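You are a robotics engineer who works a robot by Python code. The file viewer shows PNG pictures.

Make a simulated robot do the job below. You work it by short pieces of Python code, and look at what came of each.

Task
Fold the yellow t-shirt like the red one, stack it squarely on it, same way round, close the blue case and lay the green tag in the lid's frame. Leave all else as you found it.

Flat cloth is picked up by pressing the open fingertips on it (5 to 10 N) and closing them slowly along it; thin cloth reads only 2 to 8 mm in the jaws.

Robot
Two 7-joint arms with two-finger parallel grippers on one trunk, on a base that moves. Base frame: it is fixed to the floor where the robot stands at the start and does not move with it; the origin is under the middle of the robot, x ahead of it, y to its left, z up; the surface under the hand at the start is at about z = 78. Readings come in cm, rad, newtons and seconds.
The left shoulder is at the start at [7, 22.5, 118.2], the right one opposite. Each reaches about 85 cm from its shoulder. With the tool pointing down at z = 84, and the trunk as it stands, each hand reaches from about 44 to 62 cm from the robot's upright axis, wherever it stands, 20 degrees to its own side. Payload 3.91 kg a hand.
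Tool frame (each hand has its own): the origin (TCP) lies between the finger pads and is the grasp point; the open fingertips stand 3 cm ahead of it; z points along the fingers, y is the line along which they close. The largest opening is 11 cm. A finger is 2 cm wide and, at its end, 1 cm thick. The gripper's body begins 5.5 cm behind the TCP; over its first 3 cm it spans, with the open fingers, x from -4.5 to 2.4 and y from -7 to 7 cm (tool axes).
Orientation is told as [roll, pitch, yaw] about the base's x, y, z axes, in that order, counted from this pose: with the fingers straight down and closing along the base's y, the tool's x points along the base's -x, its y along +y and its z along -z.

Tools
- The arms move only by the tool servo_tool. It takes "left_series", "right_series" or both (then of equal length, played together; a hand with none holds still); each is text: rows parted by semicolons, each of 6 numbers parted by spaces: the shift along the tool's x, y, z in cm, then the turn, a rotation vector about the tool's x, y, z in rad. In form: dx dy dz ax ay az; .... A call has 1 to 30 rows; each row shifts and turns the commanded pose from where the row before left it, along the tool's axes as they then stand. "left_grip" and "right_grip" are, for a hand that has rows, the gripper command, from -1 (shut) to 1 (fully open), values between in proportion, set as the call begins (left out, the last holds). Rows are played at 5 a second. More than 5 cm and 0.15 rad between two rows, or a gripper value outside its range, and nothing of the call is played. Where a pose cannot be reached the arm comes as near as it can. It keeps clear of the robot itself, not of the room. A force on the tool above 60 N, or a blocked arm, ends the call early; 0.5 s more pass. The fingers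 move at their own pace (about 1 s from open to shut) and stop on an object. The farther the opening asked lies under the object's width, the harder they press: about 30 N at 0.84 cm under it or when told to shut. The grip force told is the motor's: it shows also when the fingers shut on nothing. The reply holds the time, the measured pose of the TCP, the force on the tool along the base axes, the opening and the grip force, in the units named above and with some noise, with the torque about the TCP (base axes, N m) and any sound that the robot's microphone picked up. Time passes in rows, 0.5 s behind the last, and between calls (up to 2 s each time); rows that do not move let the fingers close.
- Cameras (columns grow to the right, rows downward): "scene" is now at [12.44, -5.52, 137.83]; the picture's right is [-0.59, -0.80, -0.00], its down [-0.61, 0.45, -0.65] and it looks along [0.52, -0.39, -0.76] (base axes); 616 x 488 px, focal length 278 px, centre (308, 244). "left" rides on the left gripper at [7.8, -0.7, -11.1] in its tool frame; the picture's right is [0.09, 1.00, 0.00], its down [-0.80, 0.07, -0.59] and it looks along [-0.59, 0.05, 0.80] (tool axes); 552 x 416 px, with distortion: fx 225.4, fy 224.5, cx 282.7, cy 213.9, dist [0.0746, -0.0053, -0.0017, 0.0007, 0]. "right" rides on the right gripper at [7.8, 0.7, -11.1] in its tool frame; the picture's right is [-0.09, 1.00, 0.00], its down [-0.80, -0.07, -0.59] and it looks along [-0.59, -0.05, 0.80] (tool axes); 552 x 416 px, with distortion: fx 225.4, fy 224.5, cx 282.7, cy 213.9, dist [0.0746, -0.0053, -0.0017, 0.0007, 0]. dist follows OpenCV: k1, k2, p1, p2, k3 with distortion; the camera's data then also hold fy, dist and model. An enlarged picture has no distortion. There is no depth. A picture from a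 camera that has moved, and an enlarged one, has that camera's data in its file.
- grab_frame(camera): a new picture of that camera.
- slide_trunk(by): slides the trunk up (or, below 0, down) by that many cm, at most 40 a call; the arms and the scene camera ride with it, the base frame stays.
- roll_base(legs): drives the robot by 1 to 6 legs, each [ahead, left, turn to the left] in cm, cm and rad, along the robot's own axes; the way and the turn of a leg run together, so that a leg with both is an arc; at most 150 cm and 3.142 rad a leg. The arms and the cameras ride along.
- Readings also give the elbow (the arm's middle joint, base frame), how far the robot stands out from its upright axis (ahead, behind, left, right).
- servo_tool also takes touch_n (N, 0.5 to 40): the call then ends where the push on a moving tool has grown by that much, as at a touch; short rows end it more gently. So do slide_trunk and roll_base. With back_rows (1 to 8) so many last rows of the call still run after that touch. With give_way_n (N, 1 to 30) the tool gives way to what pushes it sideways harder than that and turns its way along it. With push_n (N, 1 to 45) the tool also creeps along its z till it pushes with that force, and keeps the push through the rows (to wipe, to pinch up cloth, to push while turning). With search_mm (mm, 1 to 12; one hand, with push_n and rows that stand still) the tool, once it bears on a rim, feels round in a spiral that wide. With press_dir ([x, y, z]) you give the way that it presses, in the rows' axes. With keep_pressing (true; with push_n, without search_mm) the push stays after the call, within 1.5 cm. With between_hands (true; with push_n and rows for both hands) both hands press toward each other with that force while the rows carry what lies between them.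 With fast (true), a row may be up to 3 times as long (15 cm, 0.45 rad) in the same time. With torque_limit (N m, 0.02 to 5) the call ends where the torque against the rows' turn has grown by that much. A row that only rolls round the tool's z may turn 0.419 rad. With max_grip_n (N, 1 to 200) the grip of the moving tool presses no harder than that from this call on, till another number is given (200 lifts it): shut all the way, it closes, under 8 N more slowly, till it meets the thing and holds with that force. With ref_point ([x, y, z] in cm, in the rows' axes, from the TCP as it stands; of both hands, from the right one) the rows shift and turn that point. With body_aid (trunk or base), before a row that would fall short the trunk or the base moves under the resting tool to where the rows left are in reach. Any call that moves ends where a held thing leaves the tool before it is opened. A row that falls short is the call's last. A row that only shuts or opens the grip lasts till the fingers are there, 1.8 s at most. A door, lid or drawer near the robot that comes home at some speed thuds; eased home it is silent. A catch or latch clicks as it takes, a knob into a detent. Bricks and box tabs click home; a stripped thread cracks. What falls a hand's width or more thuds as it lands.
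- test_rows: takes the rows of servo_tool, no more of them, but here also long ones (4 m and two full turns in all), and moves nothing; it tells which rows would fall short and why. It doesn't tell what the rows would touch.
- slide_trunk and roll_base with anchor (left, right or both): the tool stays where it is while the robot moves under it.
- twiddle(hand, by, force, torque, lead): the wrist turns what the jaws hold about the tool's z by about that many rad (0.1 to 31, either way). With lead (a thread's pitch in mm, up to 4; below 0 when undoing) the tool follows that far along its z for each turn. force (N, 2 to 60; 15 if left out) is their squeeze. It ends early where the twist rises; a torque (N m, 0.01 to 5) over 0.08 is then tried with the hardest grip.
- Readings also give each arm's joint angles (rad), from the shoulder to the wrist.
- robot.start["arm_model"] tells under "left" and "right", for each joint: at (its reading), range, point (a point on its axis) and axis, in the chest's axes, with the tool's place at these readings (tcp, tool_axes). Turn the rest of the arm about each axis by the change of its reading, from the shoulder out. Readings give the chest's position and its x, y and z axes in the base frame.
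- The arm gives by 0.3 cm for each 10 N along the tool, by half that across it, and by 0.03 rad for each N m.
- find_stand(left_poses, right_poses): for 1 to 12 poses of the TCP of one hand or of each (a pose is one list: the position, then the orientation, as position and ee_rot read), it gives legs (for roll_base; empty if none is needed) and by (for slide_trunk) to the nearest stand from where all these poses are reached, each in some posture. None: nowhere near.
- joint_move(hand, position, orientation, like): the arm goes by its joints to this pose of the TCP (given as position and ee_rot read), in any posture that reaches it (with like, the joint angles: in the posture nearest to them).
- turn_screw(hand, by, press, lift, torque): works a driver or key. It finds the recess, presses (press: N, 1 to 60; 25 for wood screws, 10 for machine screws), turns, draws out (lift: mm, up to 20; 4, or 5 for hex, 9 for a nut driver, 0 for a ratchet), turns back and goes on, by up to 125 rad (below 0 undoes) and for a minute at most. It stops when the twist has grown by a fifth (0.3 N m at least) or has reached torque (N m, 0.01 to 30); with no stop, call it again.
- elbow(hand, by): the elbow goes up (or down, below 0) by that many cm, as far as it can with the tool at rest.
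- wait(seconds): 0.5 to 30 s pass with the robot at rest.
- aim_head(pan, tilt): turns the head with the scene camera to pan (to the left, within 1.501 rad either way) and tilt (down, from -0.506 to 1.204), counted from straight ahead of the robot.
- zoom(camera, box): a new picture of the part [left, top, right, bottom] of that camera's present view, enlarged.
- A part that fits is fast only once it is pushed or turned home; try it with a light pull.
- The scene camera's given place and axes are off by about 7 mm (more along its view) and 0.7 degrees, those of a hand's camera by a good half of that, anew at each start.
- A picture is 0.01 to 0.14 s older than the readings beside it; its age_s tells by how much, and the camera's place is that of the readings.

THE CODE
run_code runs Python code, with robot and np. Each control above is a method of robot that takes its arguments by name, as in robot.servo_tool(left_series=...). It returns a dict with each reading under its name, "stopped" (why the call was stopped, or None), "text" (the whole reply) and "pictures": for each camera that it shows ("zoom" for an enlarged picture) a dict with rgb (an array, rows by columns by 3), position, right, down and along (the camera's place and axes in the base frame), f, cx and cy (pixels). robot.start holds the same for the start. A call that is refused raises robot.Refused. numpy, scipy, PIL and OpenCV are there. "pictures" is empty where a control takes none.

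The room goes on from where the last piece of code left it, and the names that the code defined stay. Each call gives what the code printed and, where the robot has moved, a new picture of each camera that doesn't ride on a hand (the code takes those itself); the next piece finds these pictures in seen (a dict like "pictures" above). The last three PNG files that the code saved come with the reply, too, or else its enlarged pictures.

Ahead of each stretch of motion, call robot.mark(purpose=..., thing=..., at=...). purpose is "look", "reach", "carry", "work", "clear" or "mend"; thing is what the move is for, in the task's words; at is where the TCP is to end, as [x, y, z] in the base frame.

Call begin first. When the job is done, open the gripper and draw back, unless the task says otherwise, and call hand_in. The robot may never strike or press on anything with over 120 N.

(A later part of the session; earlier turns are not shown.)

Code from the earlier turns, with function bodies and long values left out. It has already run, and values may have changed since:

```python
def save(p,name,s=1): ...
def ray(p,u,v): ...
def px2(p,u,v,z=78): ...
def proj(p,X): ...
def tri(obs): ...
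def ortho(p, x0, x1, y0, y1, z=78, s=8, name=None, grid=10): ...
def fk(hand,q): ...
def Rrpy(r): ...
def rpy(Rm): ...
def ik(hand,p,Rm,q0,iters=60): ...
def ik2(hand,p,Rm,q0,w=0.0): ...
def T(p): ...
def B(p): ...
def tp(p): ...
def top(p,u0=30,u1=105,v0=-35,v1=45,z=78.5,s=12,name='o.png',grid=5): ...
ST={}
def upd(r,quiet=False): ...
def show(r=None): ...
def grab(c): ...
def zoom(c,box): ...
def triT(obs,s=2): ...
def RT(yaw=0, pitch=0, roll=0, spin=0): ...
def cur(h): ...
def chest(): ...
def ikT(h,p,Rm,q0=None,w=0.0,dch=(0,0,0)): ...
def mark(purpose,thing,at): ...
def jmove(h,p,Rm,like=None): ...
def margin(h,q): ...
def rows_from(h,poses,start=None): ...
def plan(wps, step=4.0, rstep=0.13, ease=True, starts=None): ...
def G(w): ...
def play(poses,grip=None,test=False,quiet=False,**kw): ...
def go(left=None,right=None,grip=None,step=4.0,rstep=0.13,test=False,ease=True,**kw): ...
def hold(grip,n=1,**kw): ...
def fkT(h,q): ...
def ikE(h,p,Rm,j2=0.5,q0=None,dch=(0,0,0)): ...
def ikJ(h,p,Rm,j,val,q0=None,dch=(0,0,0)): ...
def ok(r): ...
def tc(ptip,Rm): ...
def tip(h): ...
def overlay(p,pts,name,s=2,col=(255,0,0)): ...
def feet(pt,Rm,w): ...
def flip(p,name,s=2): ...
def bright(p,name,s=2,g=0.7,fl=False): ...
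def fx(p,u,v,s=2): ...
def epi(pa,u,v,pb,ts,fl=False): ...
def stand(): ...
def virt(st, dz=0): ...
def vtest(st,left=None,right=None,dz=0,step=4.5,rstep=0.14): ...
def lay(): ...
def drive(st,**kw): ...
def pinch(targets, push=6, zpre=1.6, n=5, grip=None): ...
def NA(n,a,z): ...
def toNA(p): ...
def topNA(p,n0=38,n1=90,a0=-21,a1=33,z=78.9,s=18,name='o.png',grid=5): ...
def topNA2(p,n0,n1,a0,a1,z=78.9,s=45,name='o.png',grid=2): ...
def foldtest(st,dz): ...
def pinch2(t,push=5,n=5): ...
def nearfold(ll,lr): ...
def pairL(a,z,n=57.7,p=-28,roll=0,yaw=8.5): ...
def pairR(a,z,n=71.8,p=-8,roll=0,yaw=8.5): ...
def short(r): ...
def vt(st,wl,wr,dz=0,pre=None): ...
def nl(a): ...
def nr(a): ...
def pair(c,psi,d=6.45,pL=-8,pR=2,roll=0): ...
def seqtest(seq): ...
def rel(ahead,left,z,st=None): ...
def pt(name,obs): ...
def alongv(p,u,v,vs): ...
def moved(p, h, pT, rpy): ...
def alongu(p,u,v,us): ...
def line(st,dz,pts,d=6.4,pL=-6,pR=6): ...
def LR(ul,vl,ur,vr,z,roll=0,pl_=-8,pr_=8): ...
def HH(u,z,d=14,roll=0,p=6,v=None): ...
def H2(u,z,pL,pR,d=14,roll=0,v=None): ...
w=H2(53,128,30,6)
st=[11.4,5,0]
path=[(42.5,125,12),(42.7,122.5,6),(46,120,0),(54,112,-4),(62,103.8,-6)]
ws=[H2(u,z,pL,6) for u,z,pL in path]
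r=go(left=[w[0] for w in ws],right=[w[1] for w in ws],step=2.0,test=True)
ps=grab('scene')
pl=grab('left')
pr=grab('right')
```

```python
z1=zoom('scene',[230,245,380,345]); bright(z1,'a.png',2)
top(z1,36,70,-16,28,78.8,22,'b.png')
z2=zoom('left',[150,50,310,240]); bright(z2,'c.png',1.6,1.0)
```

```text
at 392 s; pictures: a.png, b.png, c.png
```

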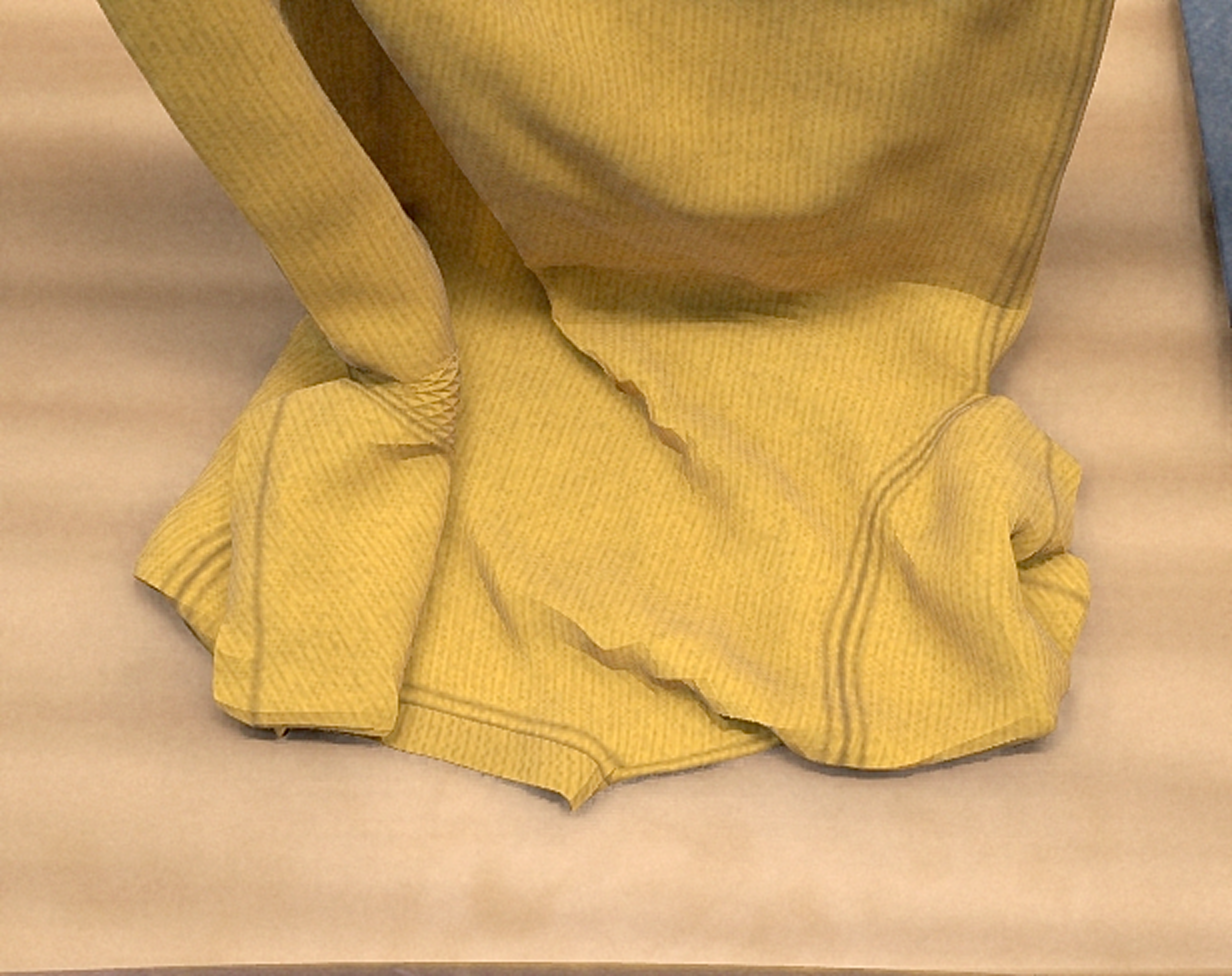

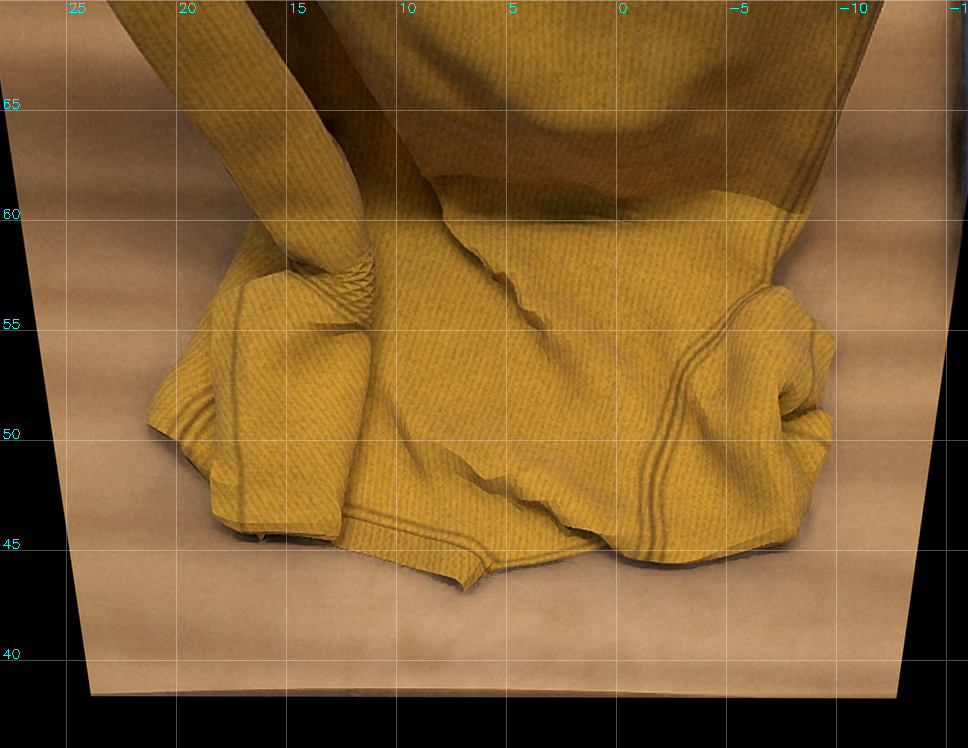

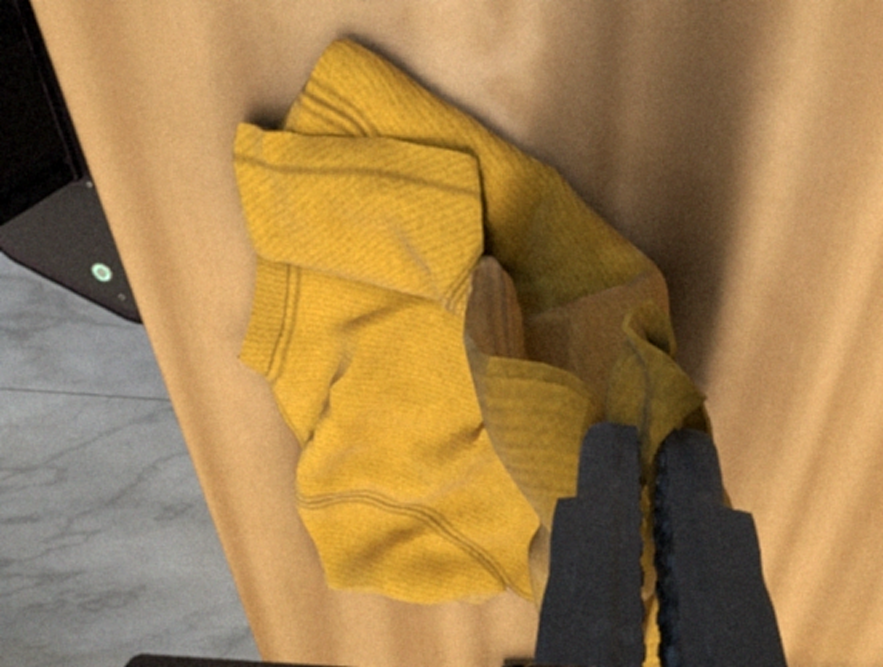

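```python
for dz in (-8,-14,-20):
  for u in (85,86.5,88):
    res=[]
    for roll in (0,6,12,18,24):
        r=seqtest([([21.4,5,0],dz,H2(68,97,-6,6)),([21.4,5,0],dz,H2(77,89,-6,6,roll=roll/2)),([21.4,5,0],dz,H2(u,79.6,-6,6,roll=roll))]); res.append((roll,ok(r)))
    print(dz,u,res)
```

```text
-8 85 [(0, True), (6, True), (12, True), (18, True), (24, True)]
-8 86.5 [(0, True), (6, True), (12, True), (18, True), (24, True)]
-8 88 [(0, True), (6, True), (12, True), (18, True), (24, True)]
-14 85 [(0, True), (6, True), (12, True), (18, True), (24, True)]
-14 86.5 [(0, True), (6, True), (12, True), (18, True), (24, True)]
-14 88 [(0, True), (6, True), (12, True), (18, True), (24, True)]
-20 85 [(0, True), (6, True), (12, True), (18, True), (24, True)]
-20 86.5 [(0, True), (6, True), (12, True), (18, True), (24, True)]
-20 88 [(0, True), (6, True), (12, True), (18, True), (24, True)]
at 392 s; pictures: scene
```

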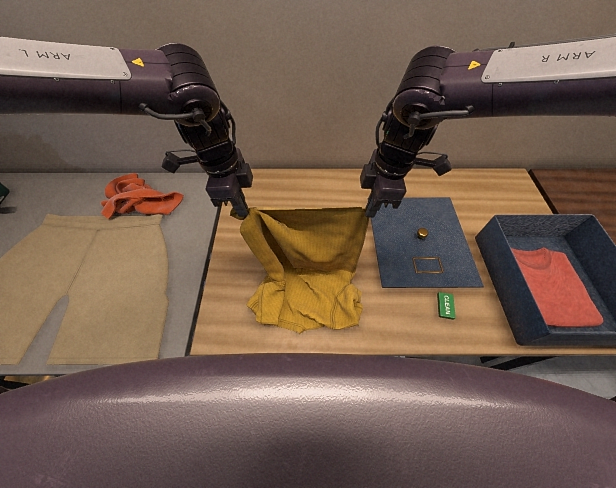

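```python
mark('mend','yellow t-shirt',[86.5,5.5,82.6])
drive([21.0,5,0],anchor='both')
upd(robot.slide_trunk(by=-10,anchor='both'))
path=[(70,96,0),(78,88.2,2),(84,82.6,4),(86.8,79.7,4)]
ws=[H2(u,z,-6,6,roll=ro) for u,z,ro in path]
r=go(left=[w[0] for w in ws],right=[w[1] for w in ws],step=2.0,test=True)
if ok(r): go(left=[w[0] for w in ws],right=[w[1] for w in ws],step=2.0,rstep=0.1)
print(ST['left_elbow'],ST['right_elbow'])
ps=grab('scene'); bright(ps,'a.png',2)
z1=zoom('scene',[220,190,400,360]); bright(z1,'b.png',1.6)
top(z1,36,95,-20,32,78.8,16,'c.png')
```

```text
l T [ 62.05  19.8  106.72] rpyT [ -0.2  -5.9 -90.2] F [-1.5, -2.2, 0.6] w 0.36 gf 30.3 q [ 2.11  0.73 -2.17  2.11 -1.08  0.25  1.32]
r T [ 61.99  -8.91 106.76] rpyT [-0.1 -6.  90. ] F [0.1, 1.2, 1.4] w 0.23 gf 29.4 q [ 2.12  0.7  -2.18  2.11 -1.05  0.26  1.35]
clock: 395.0 | robot x, y, heading: [21.41, -2.71, -0.37] | chest position: [21.82, -2.9, 132.04] | stopped: None
stand [20.95  5.18 -0.1 ]
l T [ 62.15  19.82 106.75] rpyT [ -0.2  -5.9 -90.2] F [0.3, -0.6, 1.4] w 0.36 gf 30.2 q [ 2.31  0.75 -2.05  2.1  -1.24  0.5   1.32]
r T [ 62.07  -8.88 106.82] rpyT [-0.1 -6.  90.1] F [0.3, 1.3, 0.5] w 0.23 gf 29.8 q [ 2.33  0.73 -2.07  2.1  -1.21  0.51  1.35]
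clock: 397.6 | robot x, y, heading: [21.41, -2.71, -0.37] | chest position: [21.84, -2.87, 122.11] | stopped: None
19 rows: every row is in reach
l T [86.64 19.86 82.67] rpyT [  4.   -6.1 -90. ] F [-0.9, -0.9, 0.6] w 0.36 gf 29.8 q [ 1.54  0.15 -2.2   0.73 -0.94  0.46  0.76]
r T [86.6  -8.86 82.68] rpyT [-3.8 -6.  90.1] F [-0.5, 0.9, 1.4] w 0.21 gf 29.8 q [ 1.54  0.13 -2.23  0.72 -0.93  0.49  0.79]
clock: 402.7 | left joints allow a turn about the tool's z of: [4.014, -2.967] | right joints allow a turn about the tool's z of: [2.967, -4.014] | robot x, y, heading: [21.41, -2.71, -0.37] | chest position: [22.04, -2.96, 122.03] | stopped: None
[65.0, 7.8, 119.8] [46.9, -39.1, 119.9]
at 403 s; pictures: scene, a.png, b.png, c.png
```

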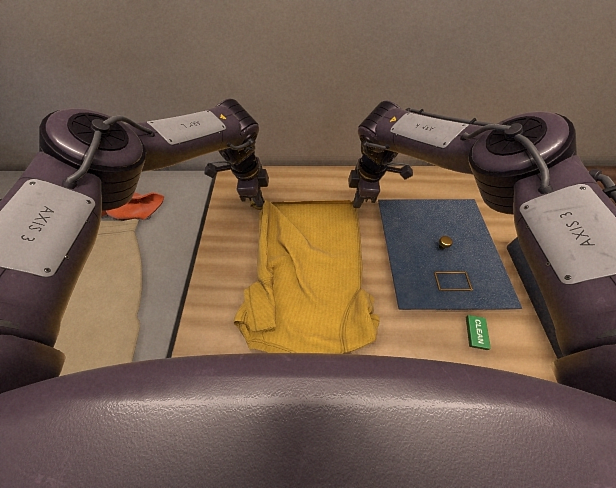

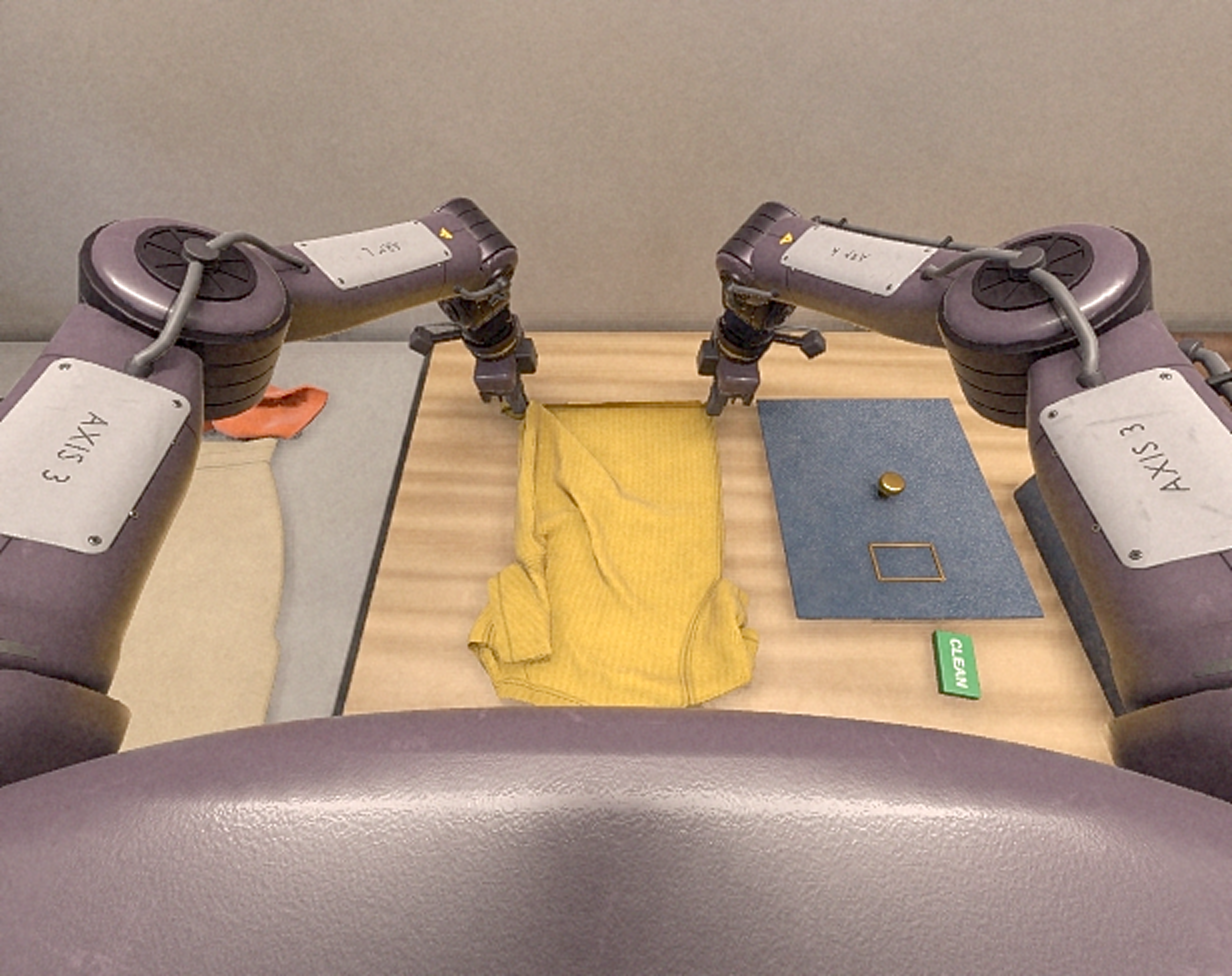

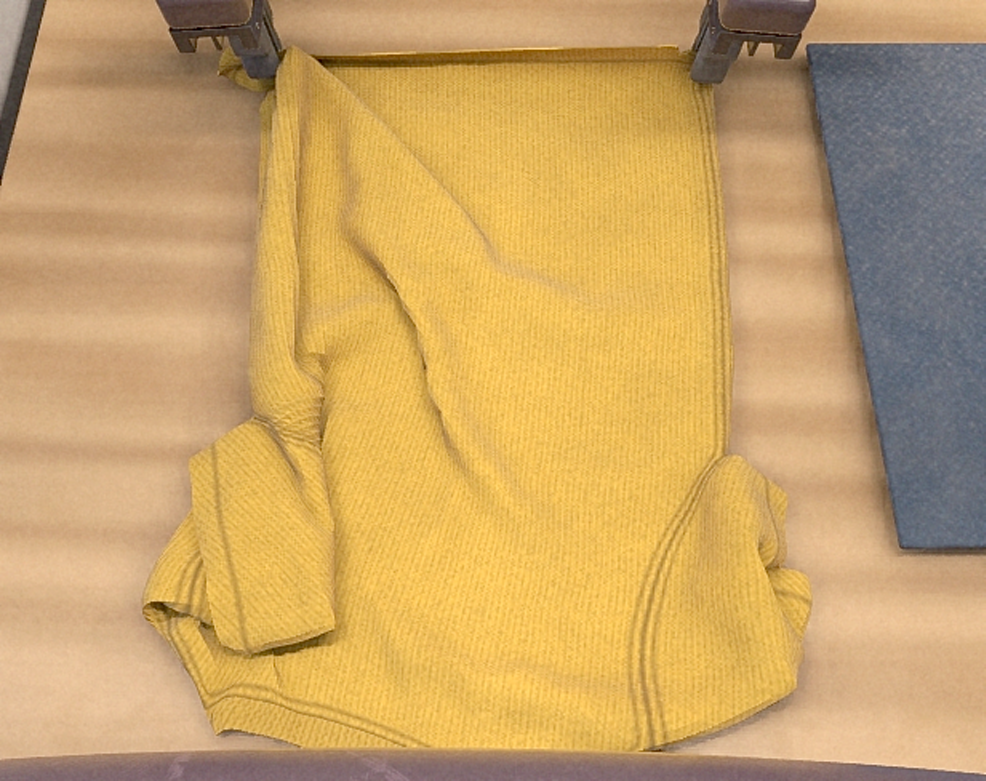

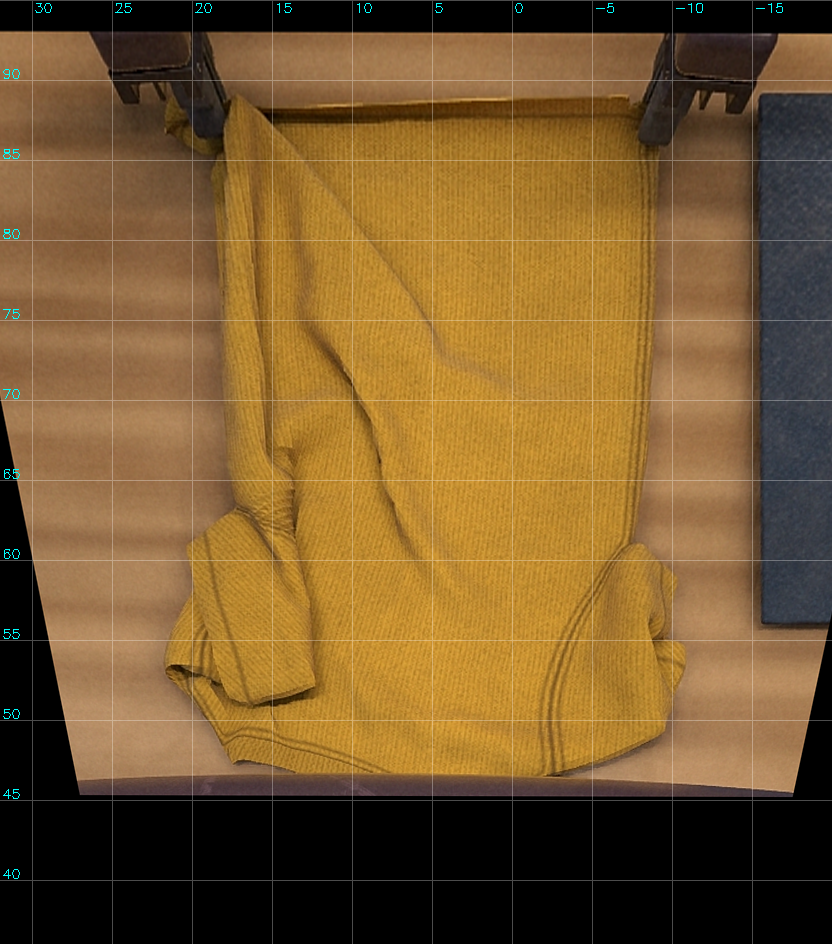

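```python
w1=H2(88.2,80.3,-6,6,roll=4); w2=H2(87.5,85,-6,6,roll=6)
wl=[w2[0],tc([76,21,92],RT(-55,0,0)),tc([58,21,93],RT(0,0,0))]
wr=[w2[1],tc([76,-10,92],RT(55,0,0)),tc([57,-10,93],RT(0,0,0))]
r=go(left=[w1[0]]+wl,right=[w1[1]]+wr,test=True)
if ok(r):
    mark('clear','yellow t-shirt',w2[0][0])
    go(left=[w1[0]],right=[w1[1]],grip={'left':4.2,'right':4.2},step=0.4,ease=False,quiet=True)
    mark('reach','yellow t-shirt',wl[-1][0])
    go(left=wl,right=wr,step=3.5)
ps=grab('scene'); bright(ps,'a.png',2)
pl=grab('left'); bright(pl,'b.png',1.8,1.0)
pr=grab('right'); bright(pr,'c.png',1.8,1.0)
```

```text
15 rows: every row is in reach
l T [58.03 20.86 95.95] rpyT [ 0.2 -0.1 -0.1] F [-1.0, -2.1, 0.7] w 4.16 gf 0.1 q [ 1.97  0.77 -1.99  2.23 -1.29  0.13  2.99]
r T [ 57.03 -10.05  95.98] rpyT [-0.1  0.   0.1] F [-1.0, 0.7, 0.4] w 4.21 gf 0.2 q [ 1.93  0.77 -1.94  2.25 -1.32  0.12  3.02]
clock: 408.8 | left joints allow a turn about the tool's z of: [6.109, 0.0] | right joints allow a turn about the tool's z of: [0.0, -6.109] | robot x, y, heading: [21.41, -2.71, -0.37] | chest position: [21.85, -2.88, 122.01] | stopped: None
at 409 s; pictures: scene, a.png, b.png, c.png
```

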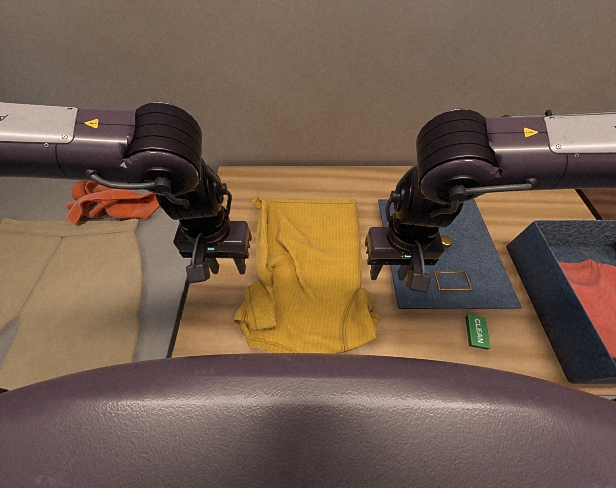

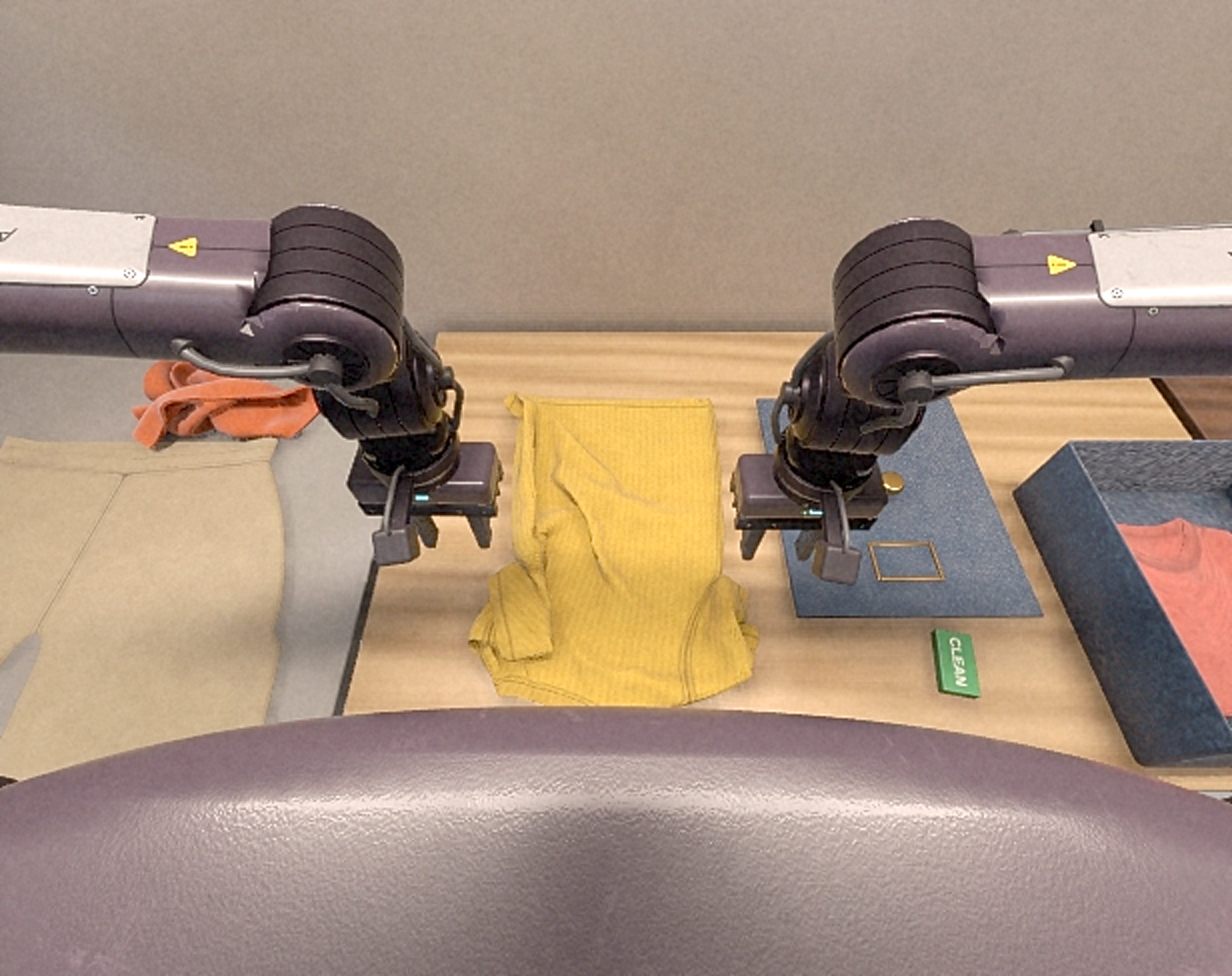

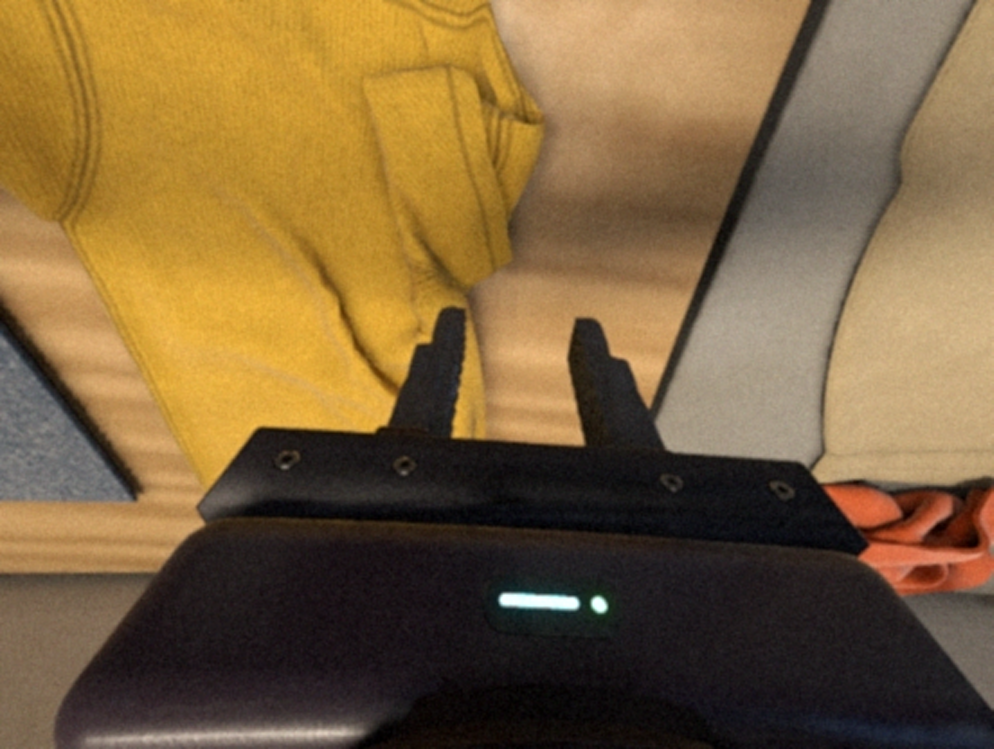

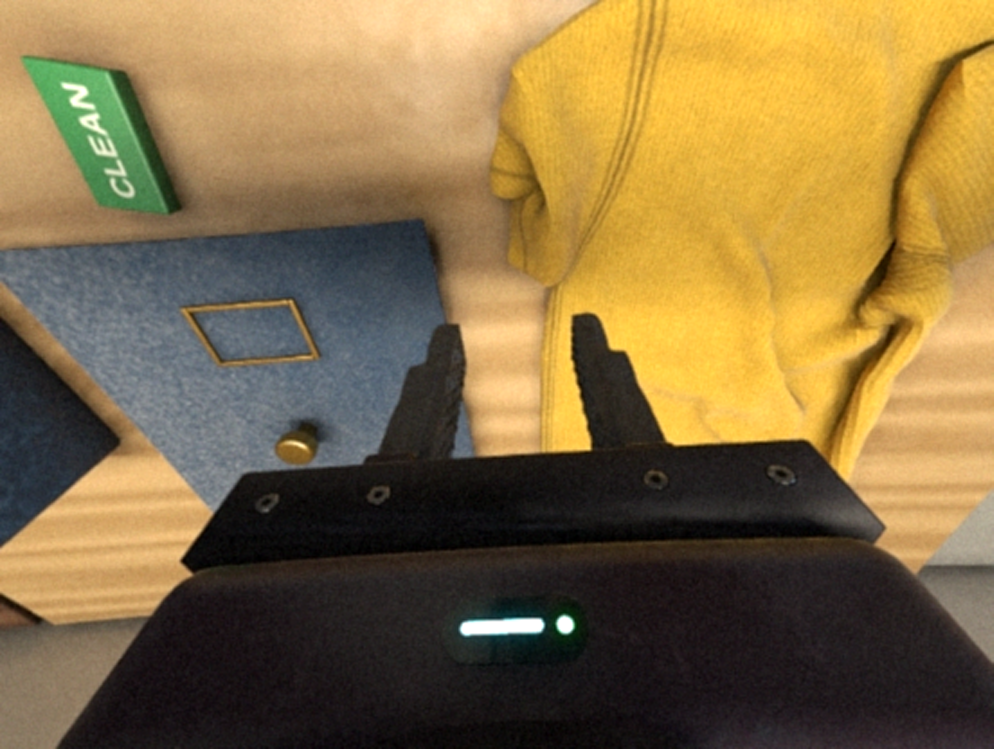

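```python
zl=zoom('left',[180,0,340,190]); bright(zl,'a.png',1.7,0.8,True)
zr=zoom('right',[250,0,390,180]); bright(zr,'b.png',1.7,0.8,True)
z1=zoom('scene',[220,190,400,360]); 
top(z1,42,95,-16,28,78.9,18,'c.png')
```

```text
at 409 s; pictures: a.png, b.png, c.png
```

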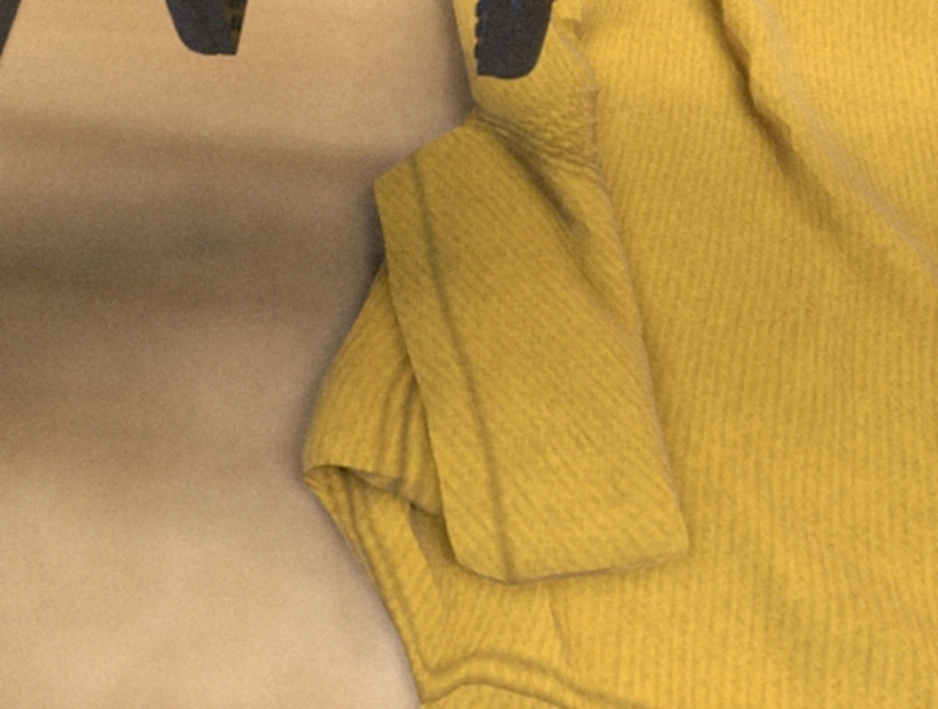

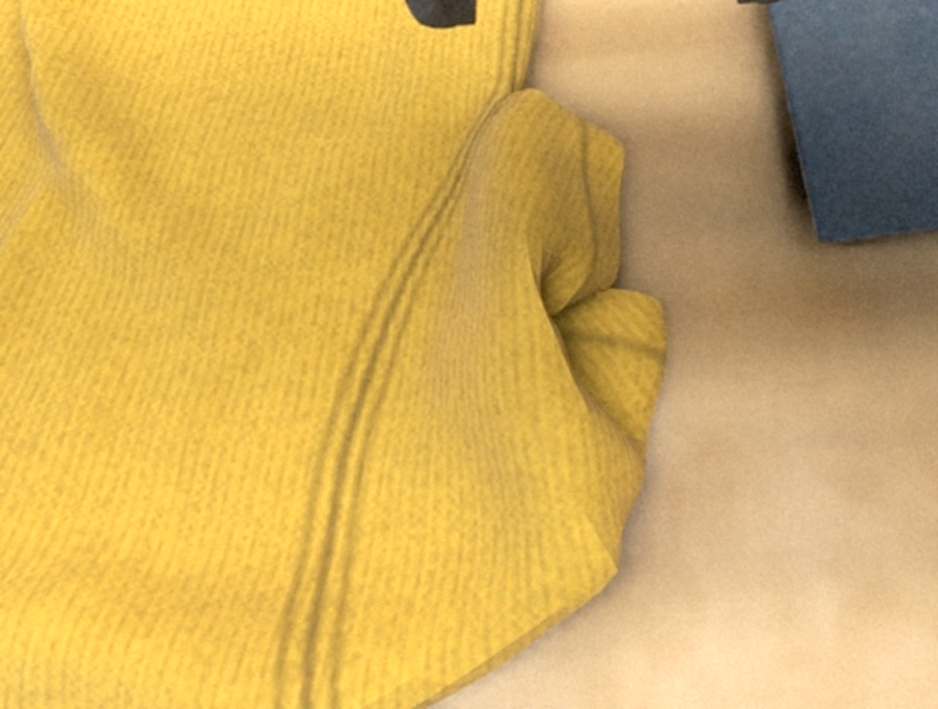

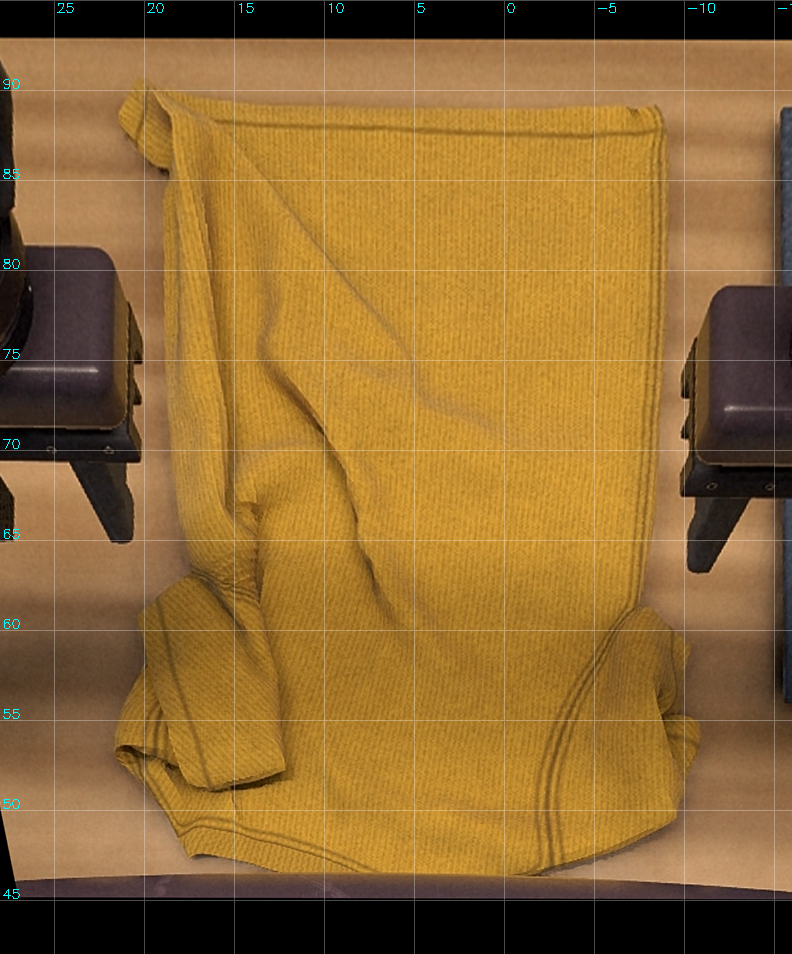

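```python
zsr=zoom('scene',[335,280,395,350]); save(zsr,'a.png',2)
save(zr,'b.png',2)
print(zr['rgb'].shape,zsr['rgb'].shape,zl['rgb'].shape)
top(zr,45,65,-16,0,78.9,45,'c.png',grid=2)
```

```text
(417, 552, 3) (488, 616, 3) (417, 552, 3)
at 409 s; pictures: a.png, b.png, c.png
```

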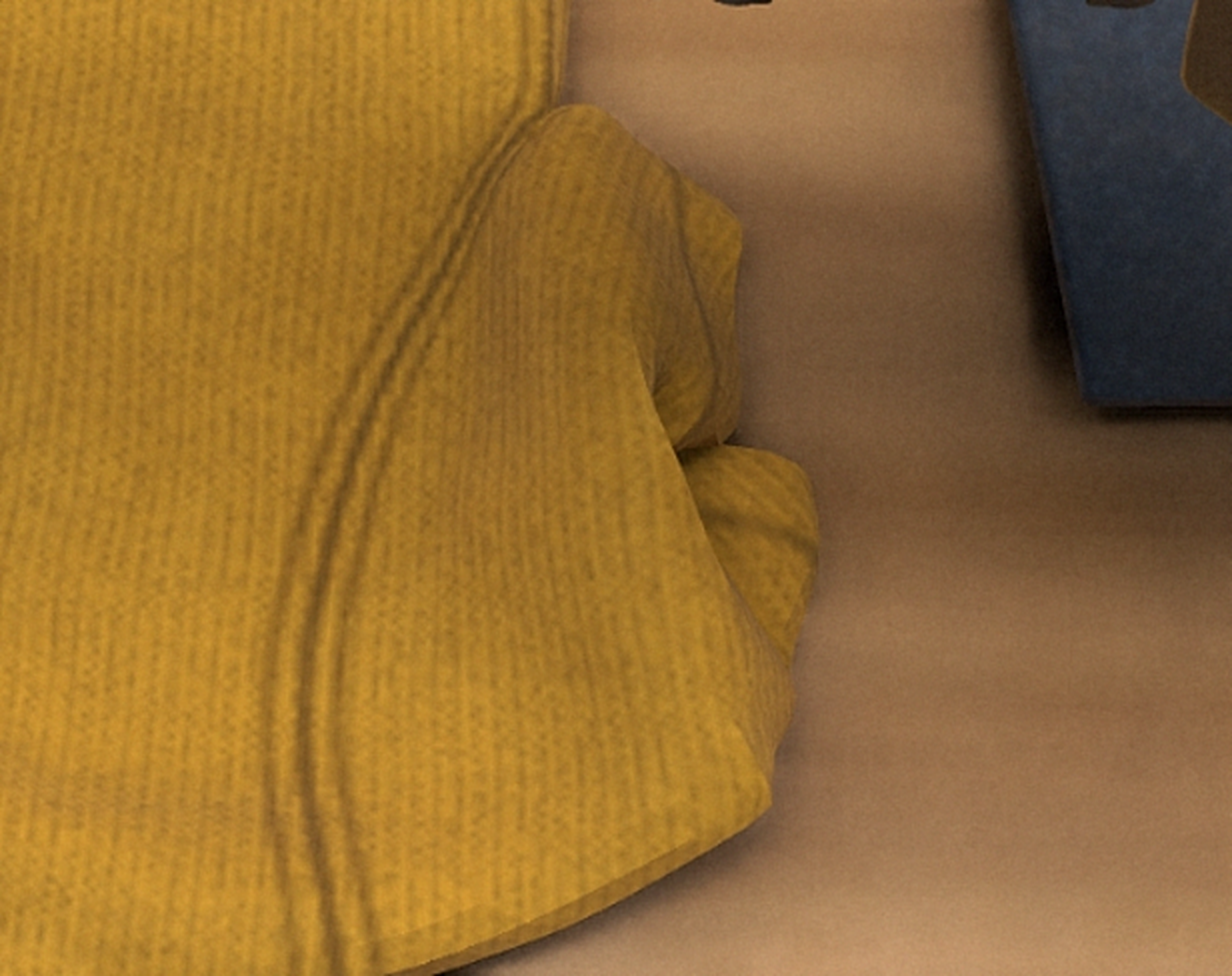

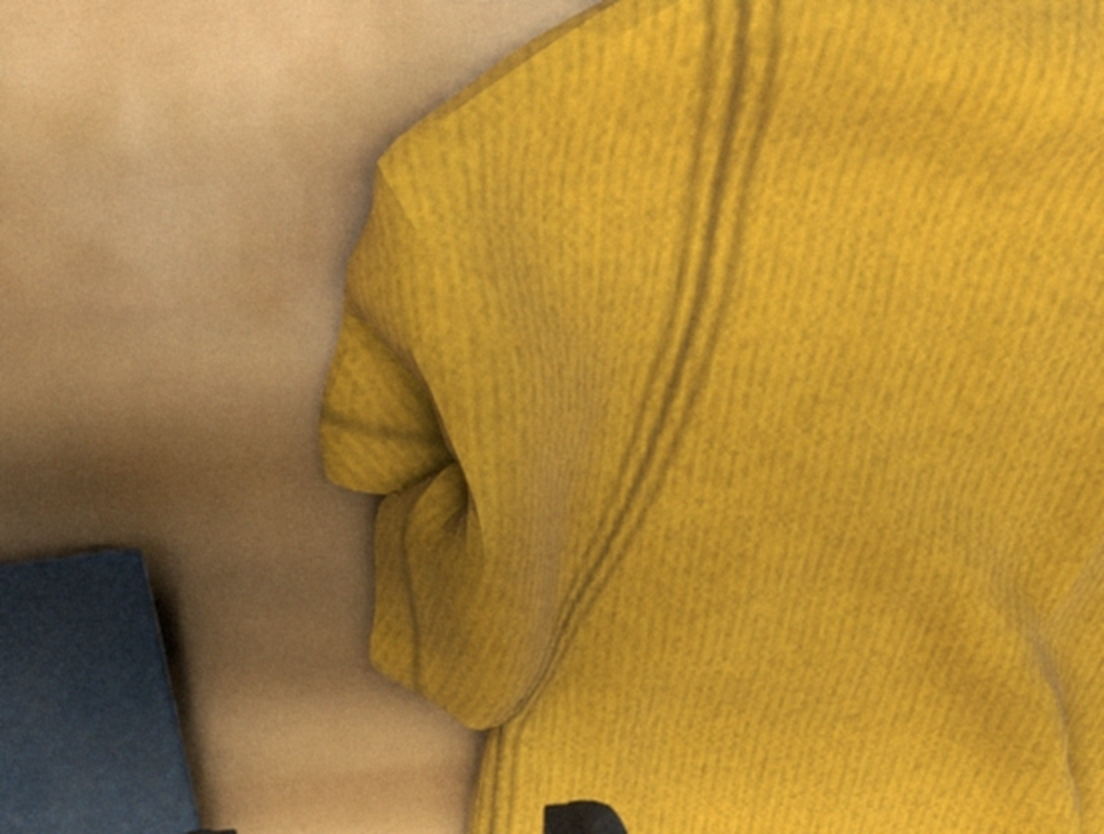

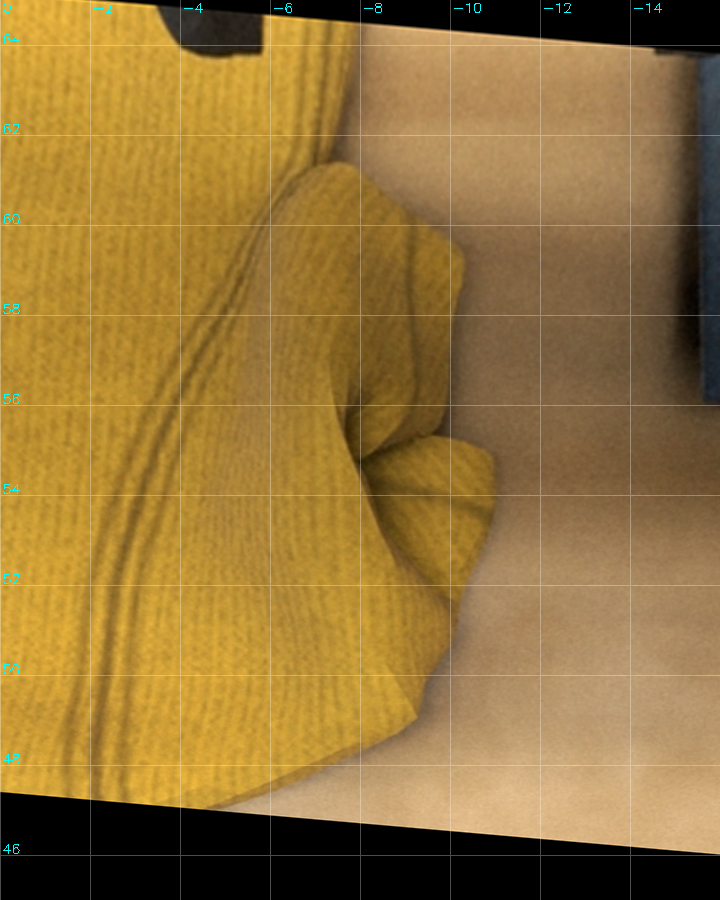

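```python
zsl=zoom('scene',[225,272,290,345]); save(zsl,'a.png',2)
save(zl,'b.png',2)
top(zl,46,66,9,25,79.3,45,'c.png',grid=2)
```

```text
at 409 s; pictures: a.png, b.png, c.png
```

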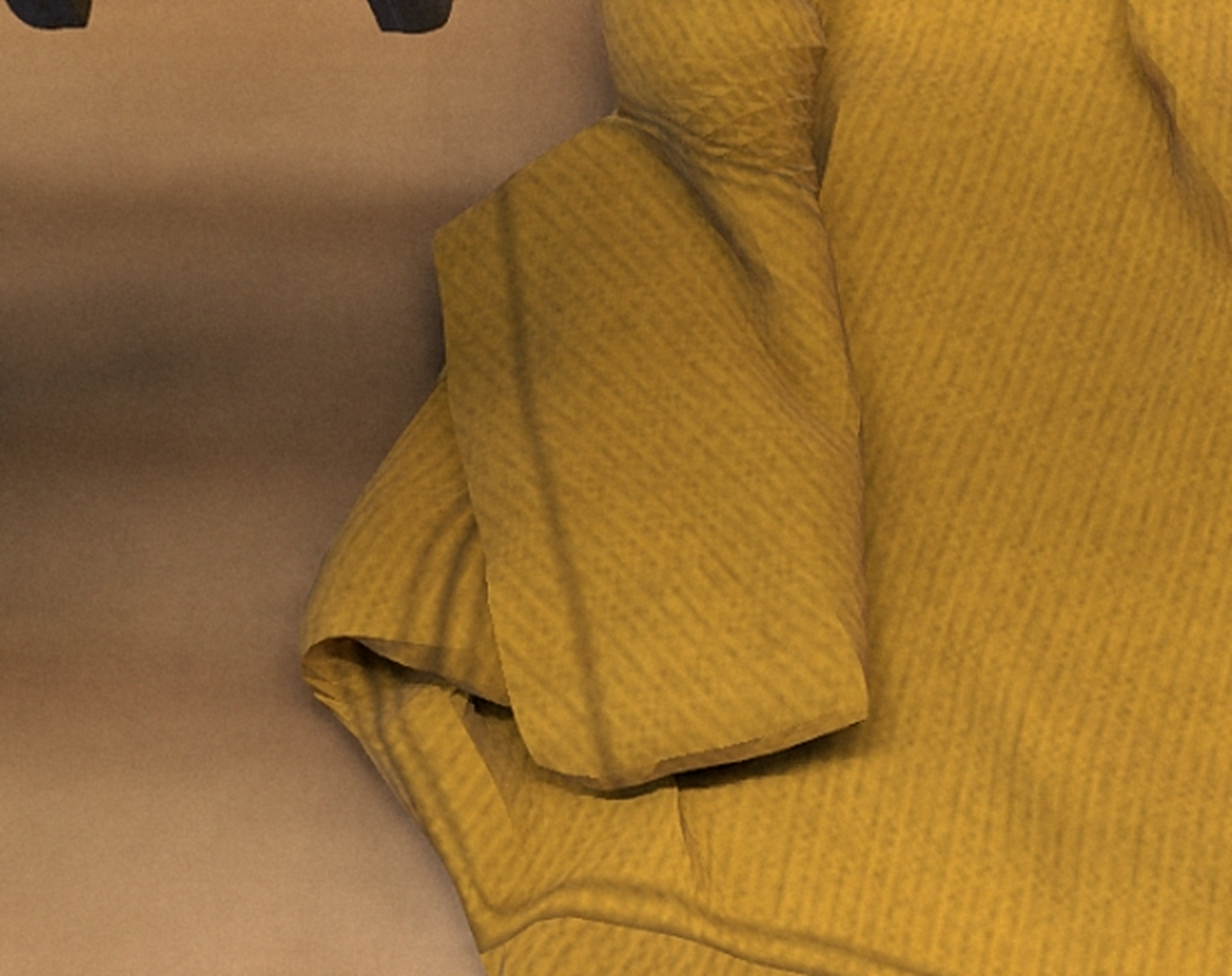

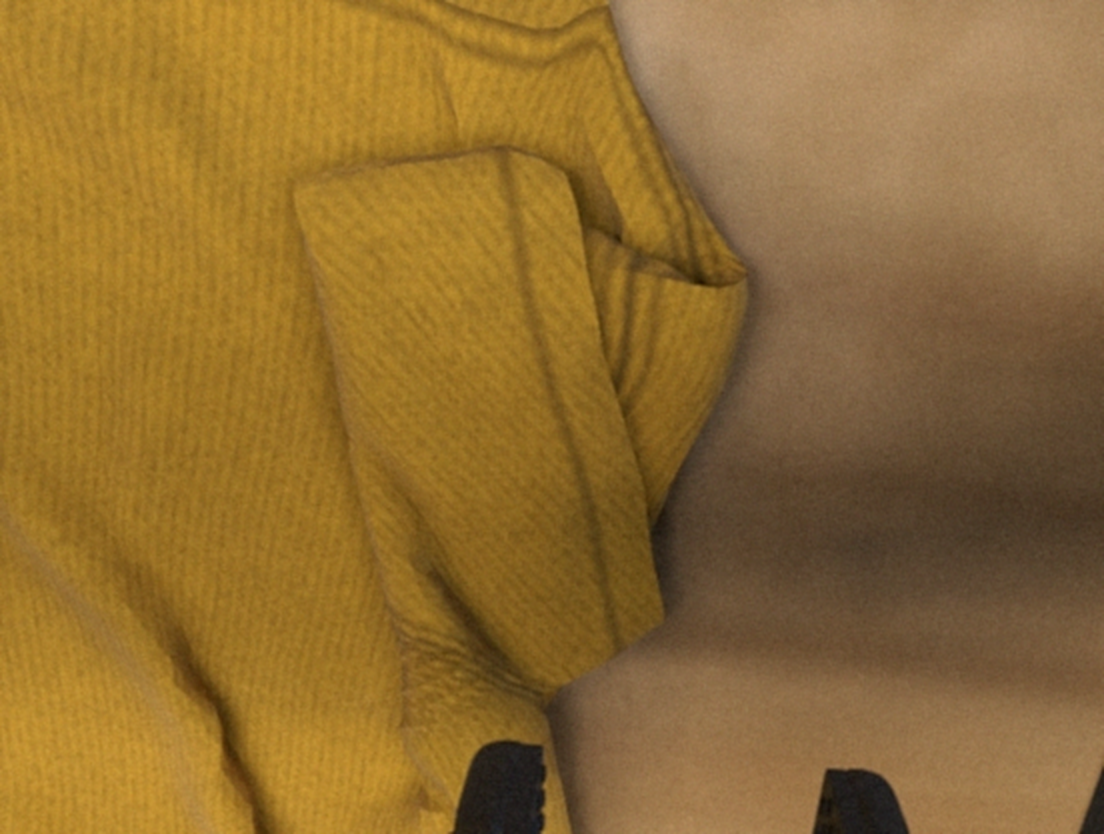

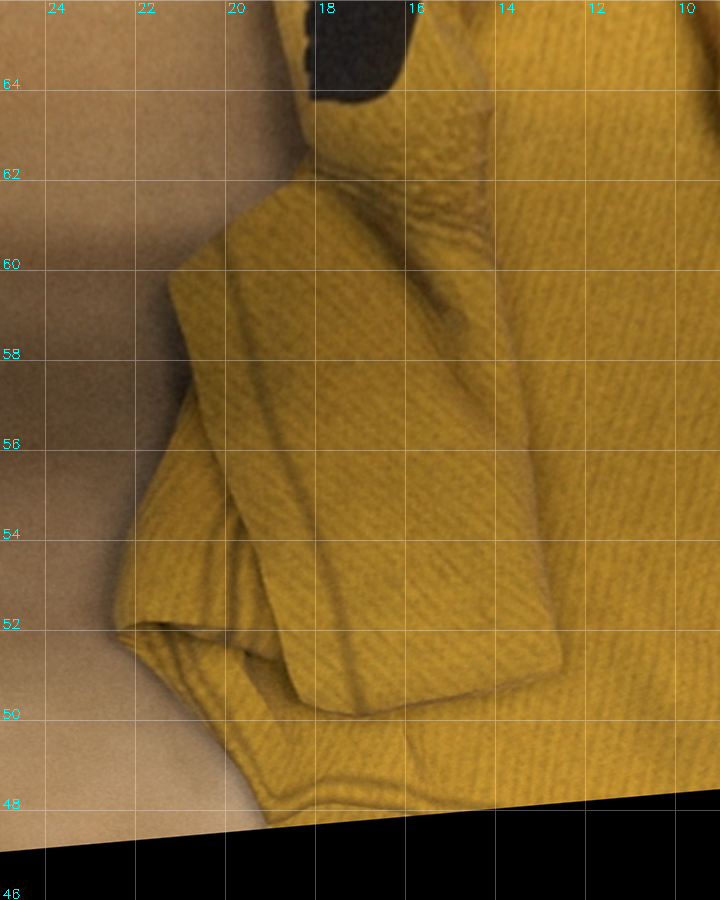

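```python
pt('L low',[(zsl,435,232),(zl,664,622)])
pt('L up',[(zsl,537,762),(zl,567,172)])
pt('L foldc',[(zsl,868,718),(zl,296,187)])
pt('L sh',[(zsl,302,662),(zl,747,272)])
pt('L collar',[(zsl,480,950),(zl,610,8)])
pt('R up',[(zsr,800,462),(zr,325,478)])
pt('R low',[(zsr,742,228),(zr,371,660)])
pt('R bend',[(zsr,770,803),(zr,378,162)])
pt('lid',[(zsr,1085,403),(zr,138,550)])
```

```text
L low [61.8  21.29 75.42] [0.53, 0.53]
L up [50.87 17.87 79.34] [0.67, 0.67]
L foldc [51.59 12.31 79.39] [0.51, 0.51]
L sh [52.21 21.73 80.53] [0.73, 0.73]
L collar [48.08 18.58 78.97] [0.64, 0.64]
R up [ 55.01 -10.95  78.55] [0.08, 0.08]
R low [ 59.   -10.29  79.26] [0.15, 0.15]
R bend [49.11 -9.22 80.6 ] [0.04, 0.04]
lid [ 56.3  -15.92  77.94] [0.03, 0.03]
at 409 s; pictures: none, as the robot has not moved
```

```python
for h,n in (('left','a.png'),('right','b.png')):
    zf=zoom(h,[205,130,375,260]); p,Rm=cur(h)
    overlay(zf,feet(tip(h),Rm,ST[h+'_grip_width']),n,2)
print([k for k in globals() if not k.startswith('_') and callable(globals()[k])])
```

```text
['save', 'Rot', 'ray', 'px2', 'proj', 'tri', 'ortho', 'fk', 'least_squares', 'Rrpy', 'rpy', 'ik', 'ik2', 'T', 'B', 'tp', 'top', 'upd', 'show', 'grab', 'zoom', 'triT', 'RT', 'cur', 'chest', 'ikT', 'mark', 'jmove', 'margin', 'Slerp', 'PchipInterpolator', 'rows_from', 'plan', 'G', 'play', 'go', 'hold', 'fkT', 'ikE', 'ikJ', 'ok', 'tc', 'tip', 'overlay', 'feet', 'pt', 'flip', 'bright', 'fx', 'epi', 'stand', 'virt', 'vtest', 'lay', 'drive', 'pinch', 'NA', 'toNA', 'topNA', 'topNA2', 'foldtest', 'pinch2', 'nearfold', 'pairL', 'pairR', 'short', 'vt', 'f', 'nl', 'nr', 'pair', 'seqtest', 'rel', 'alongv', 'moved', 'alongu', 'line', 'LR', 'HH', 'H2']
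at 409 s; pictures: a.png, b.png
```

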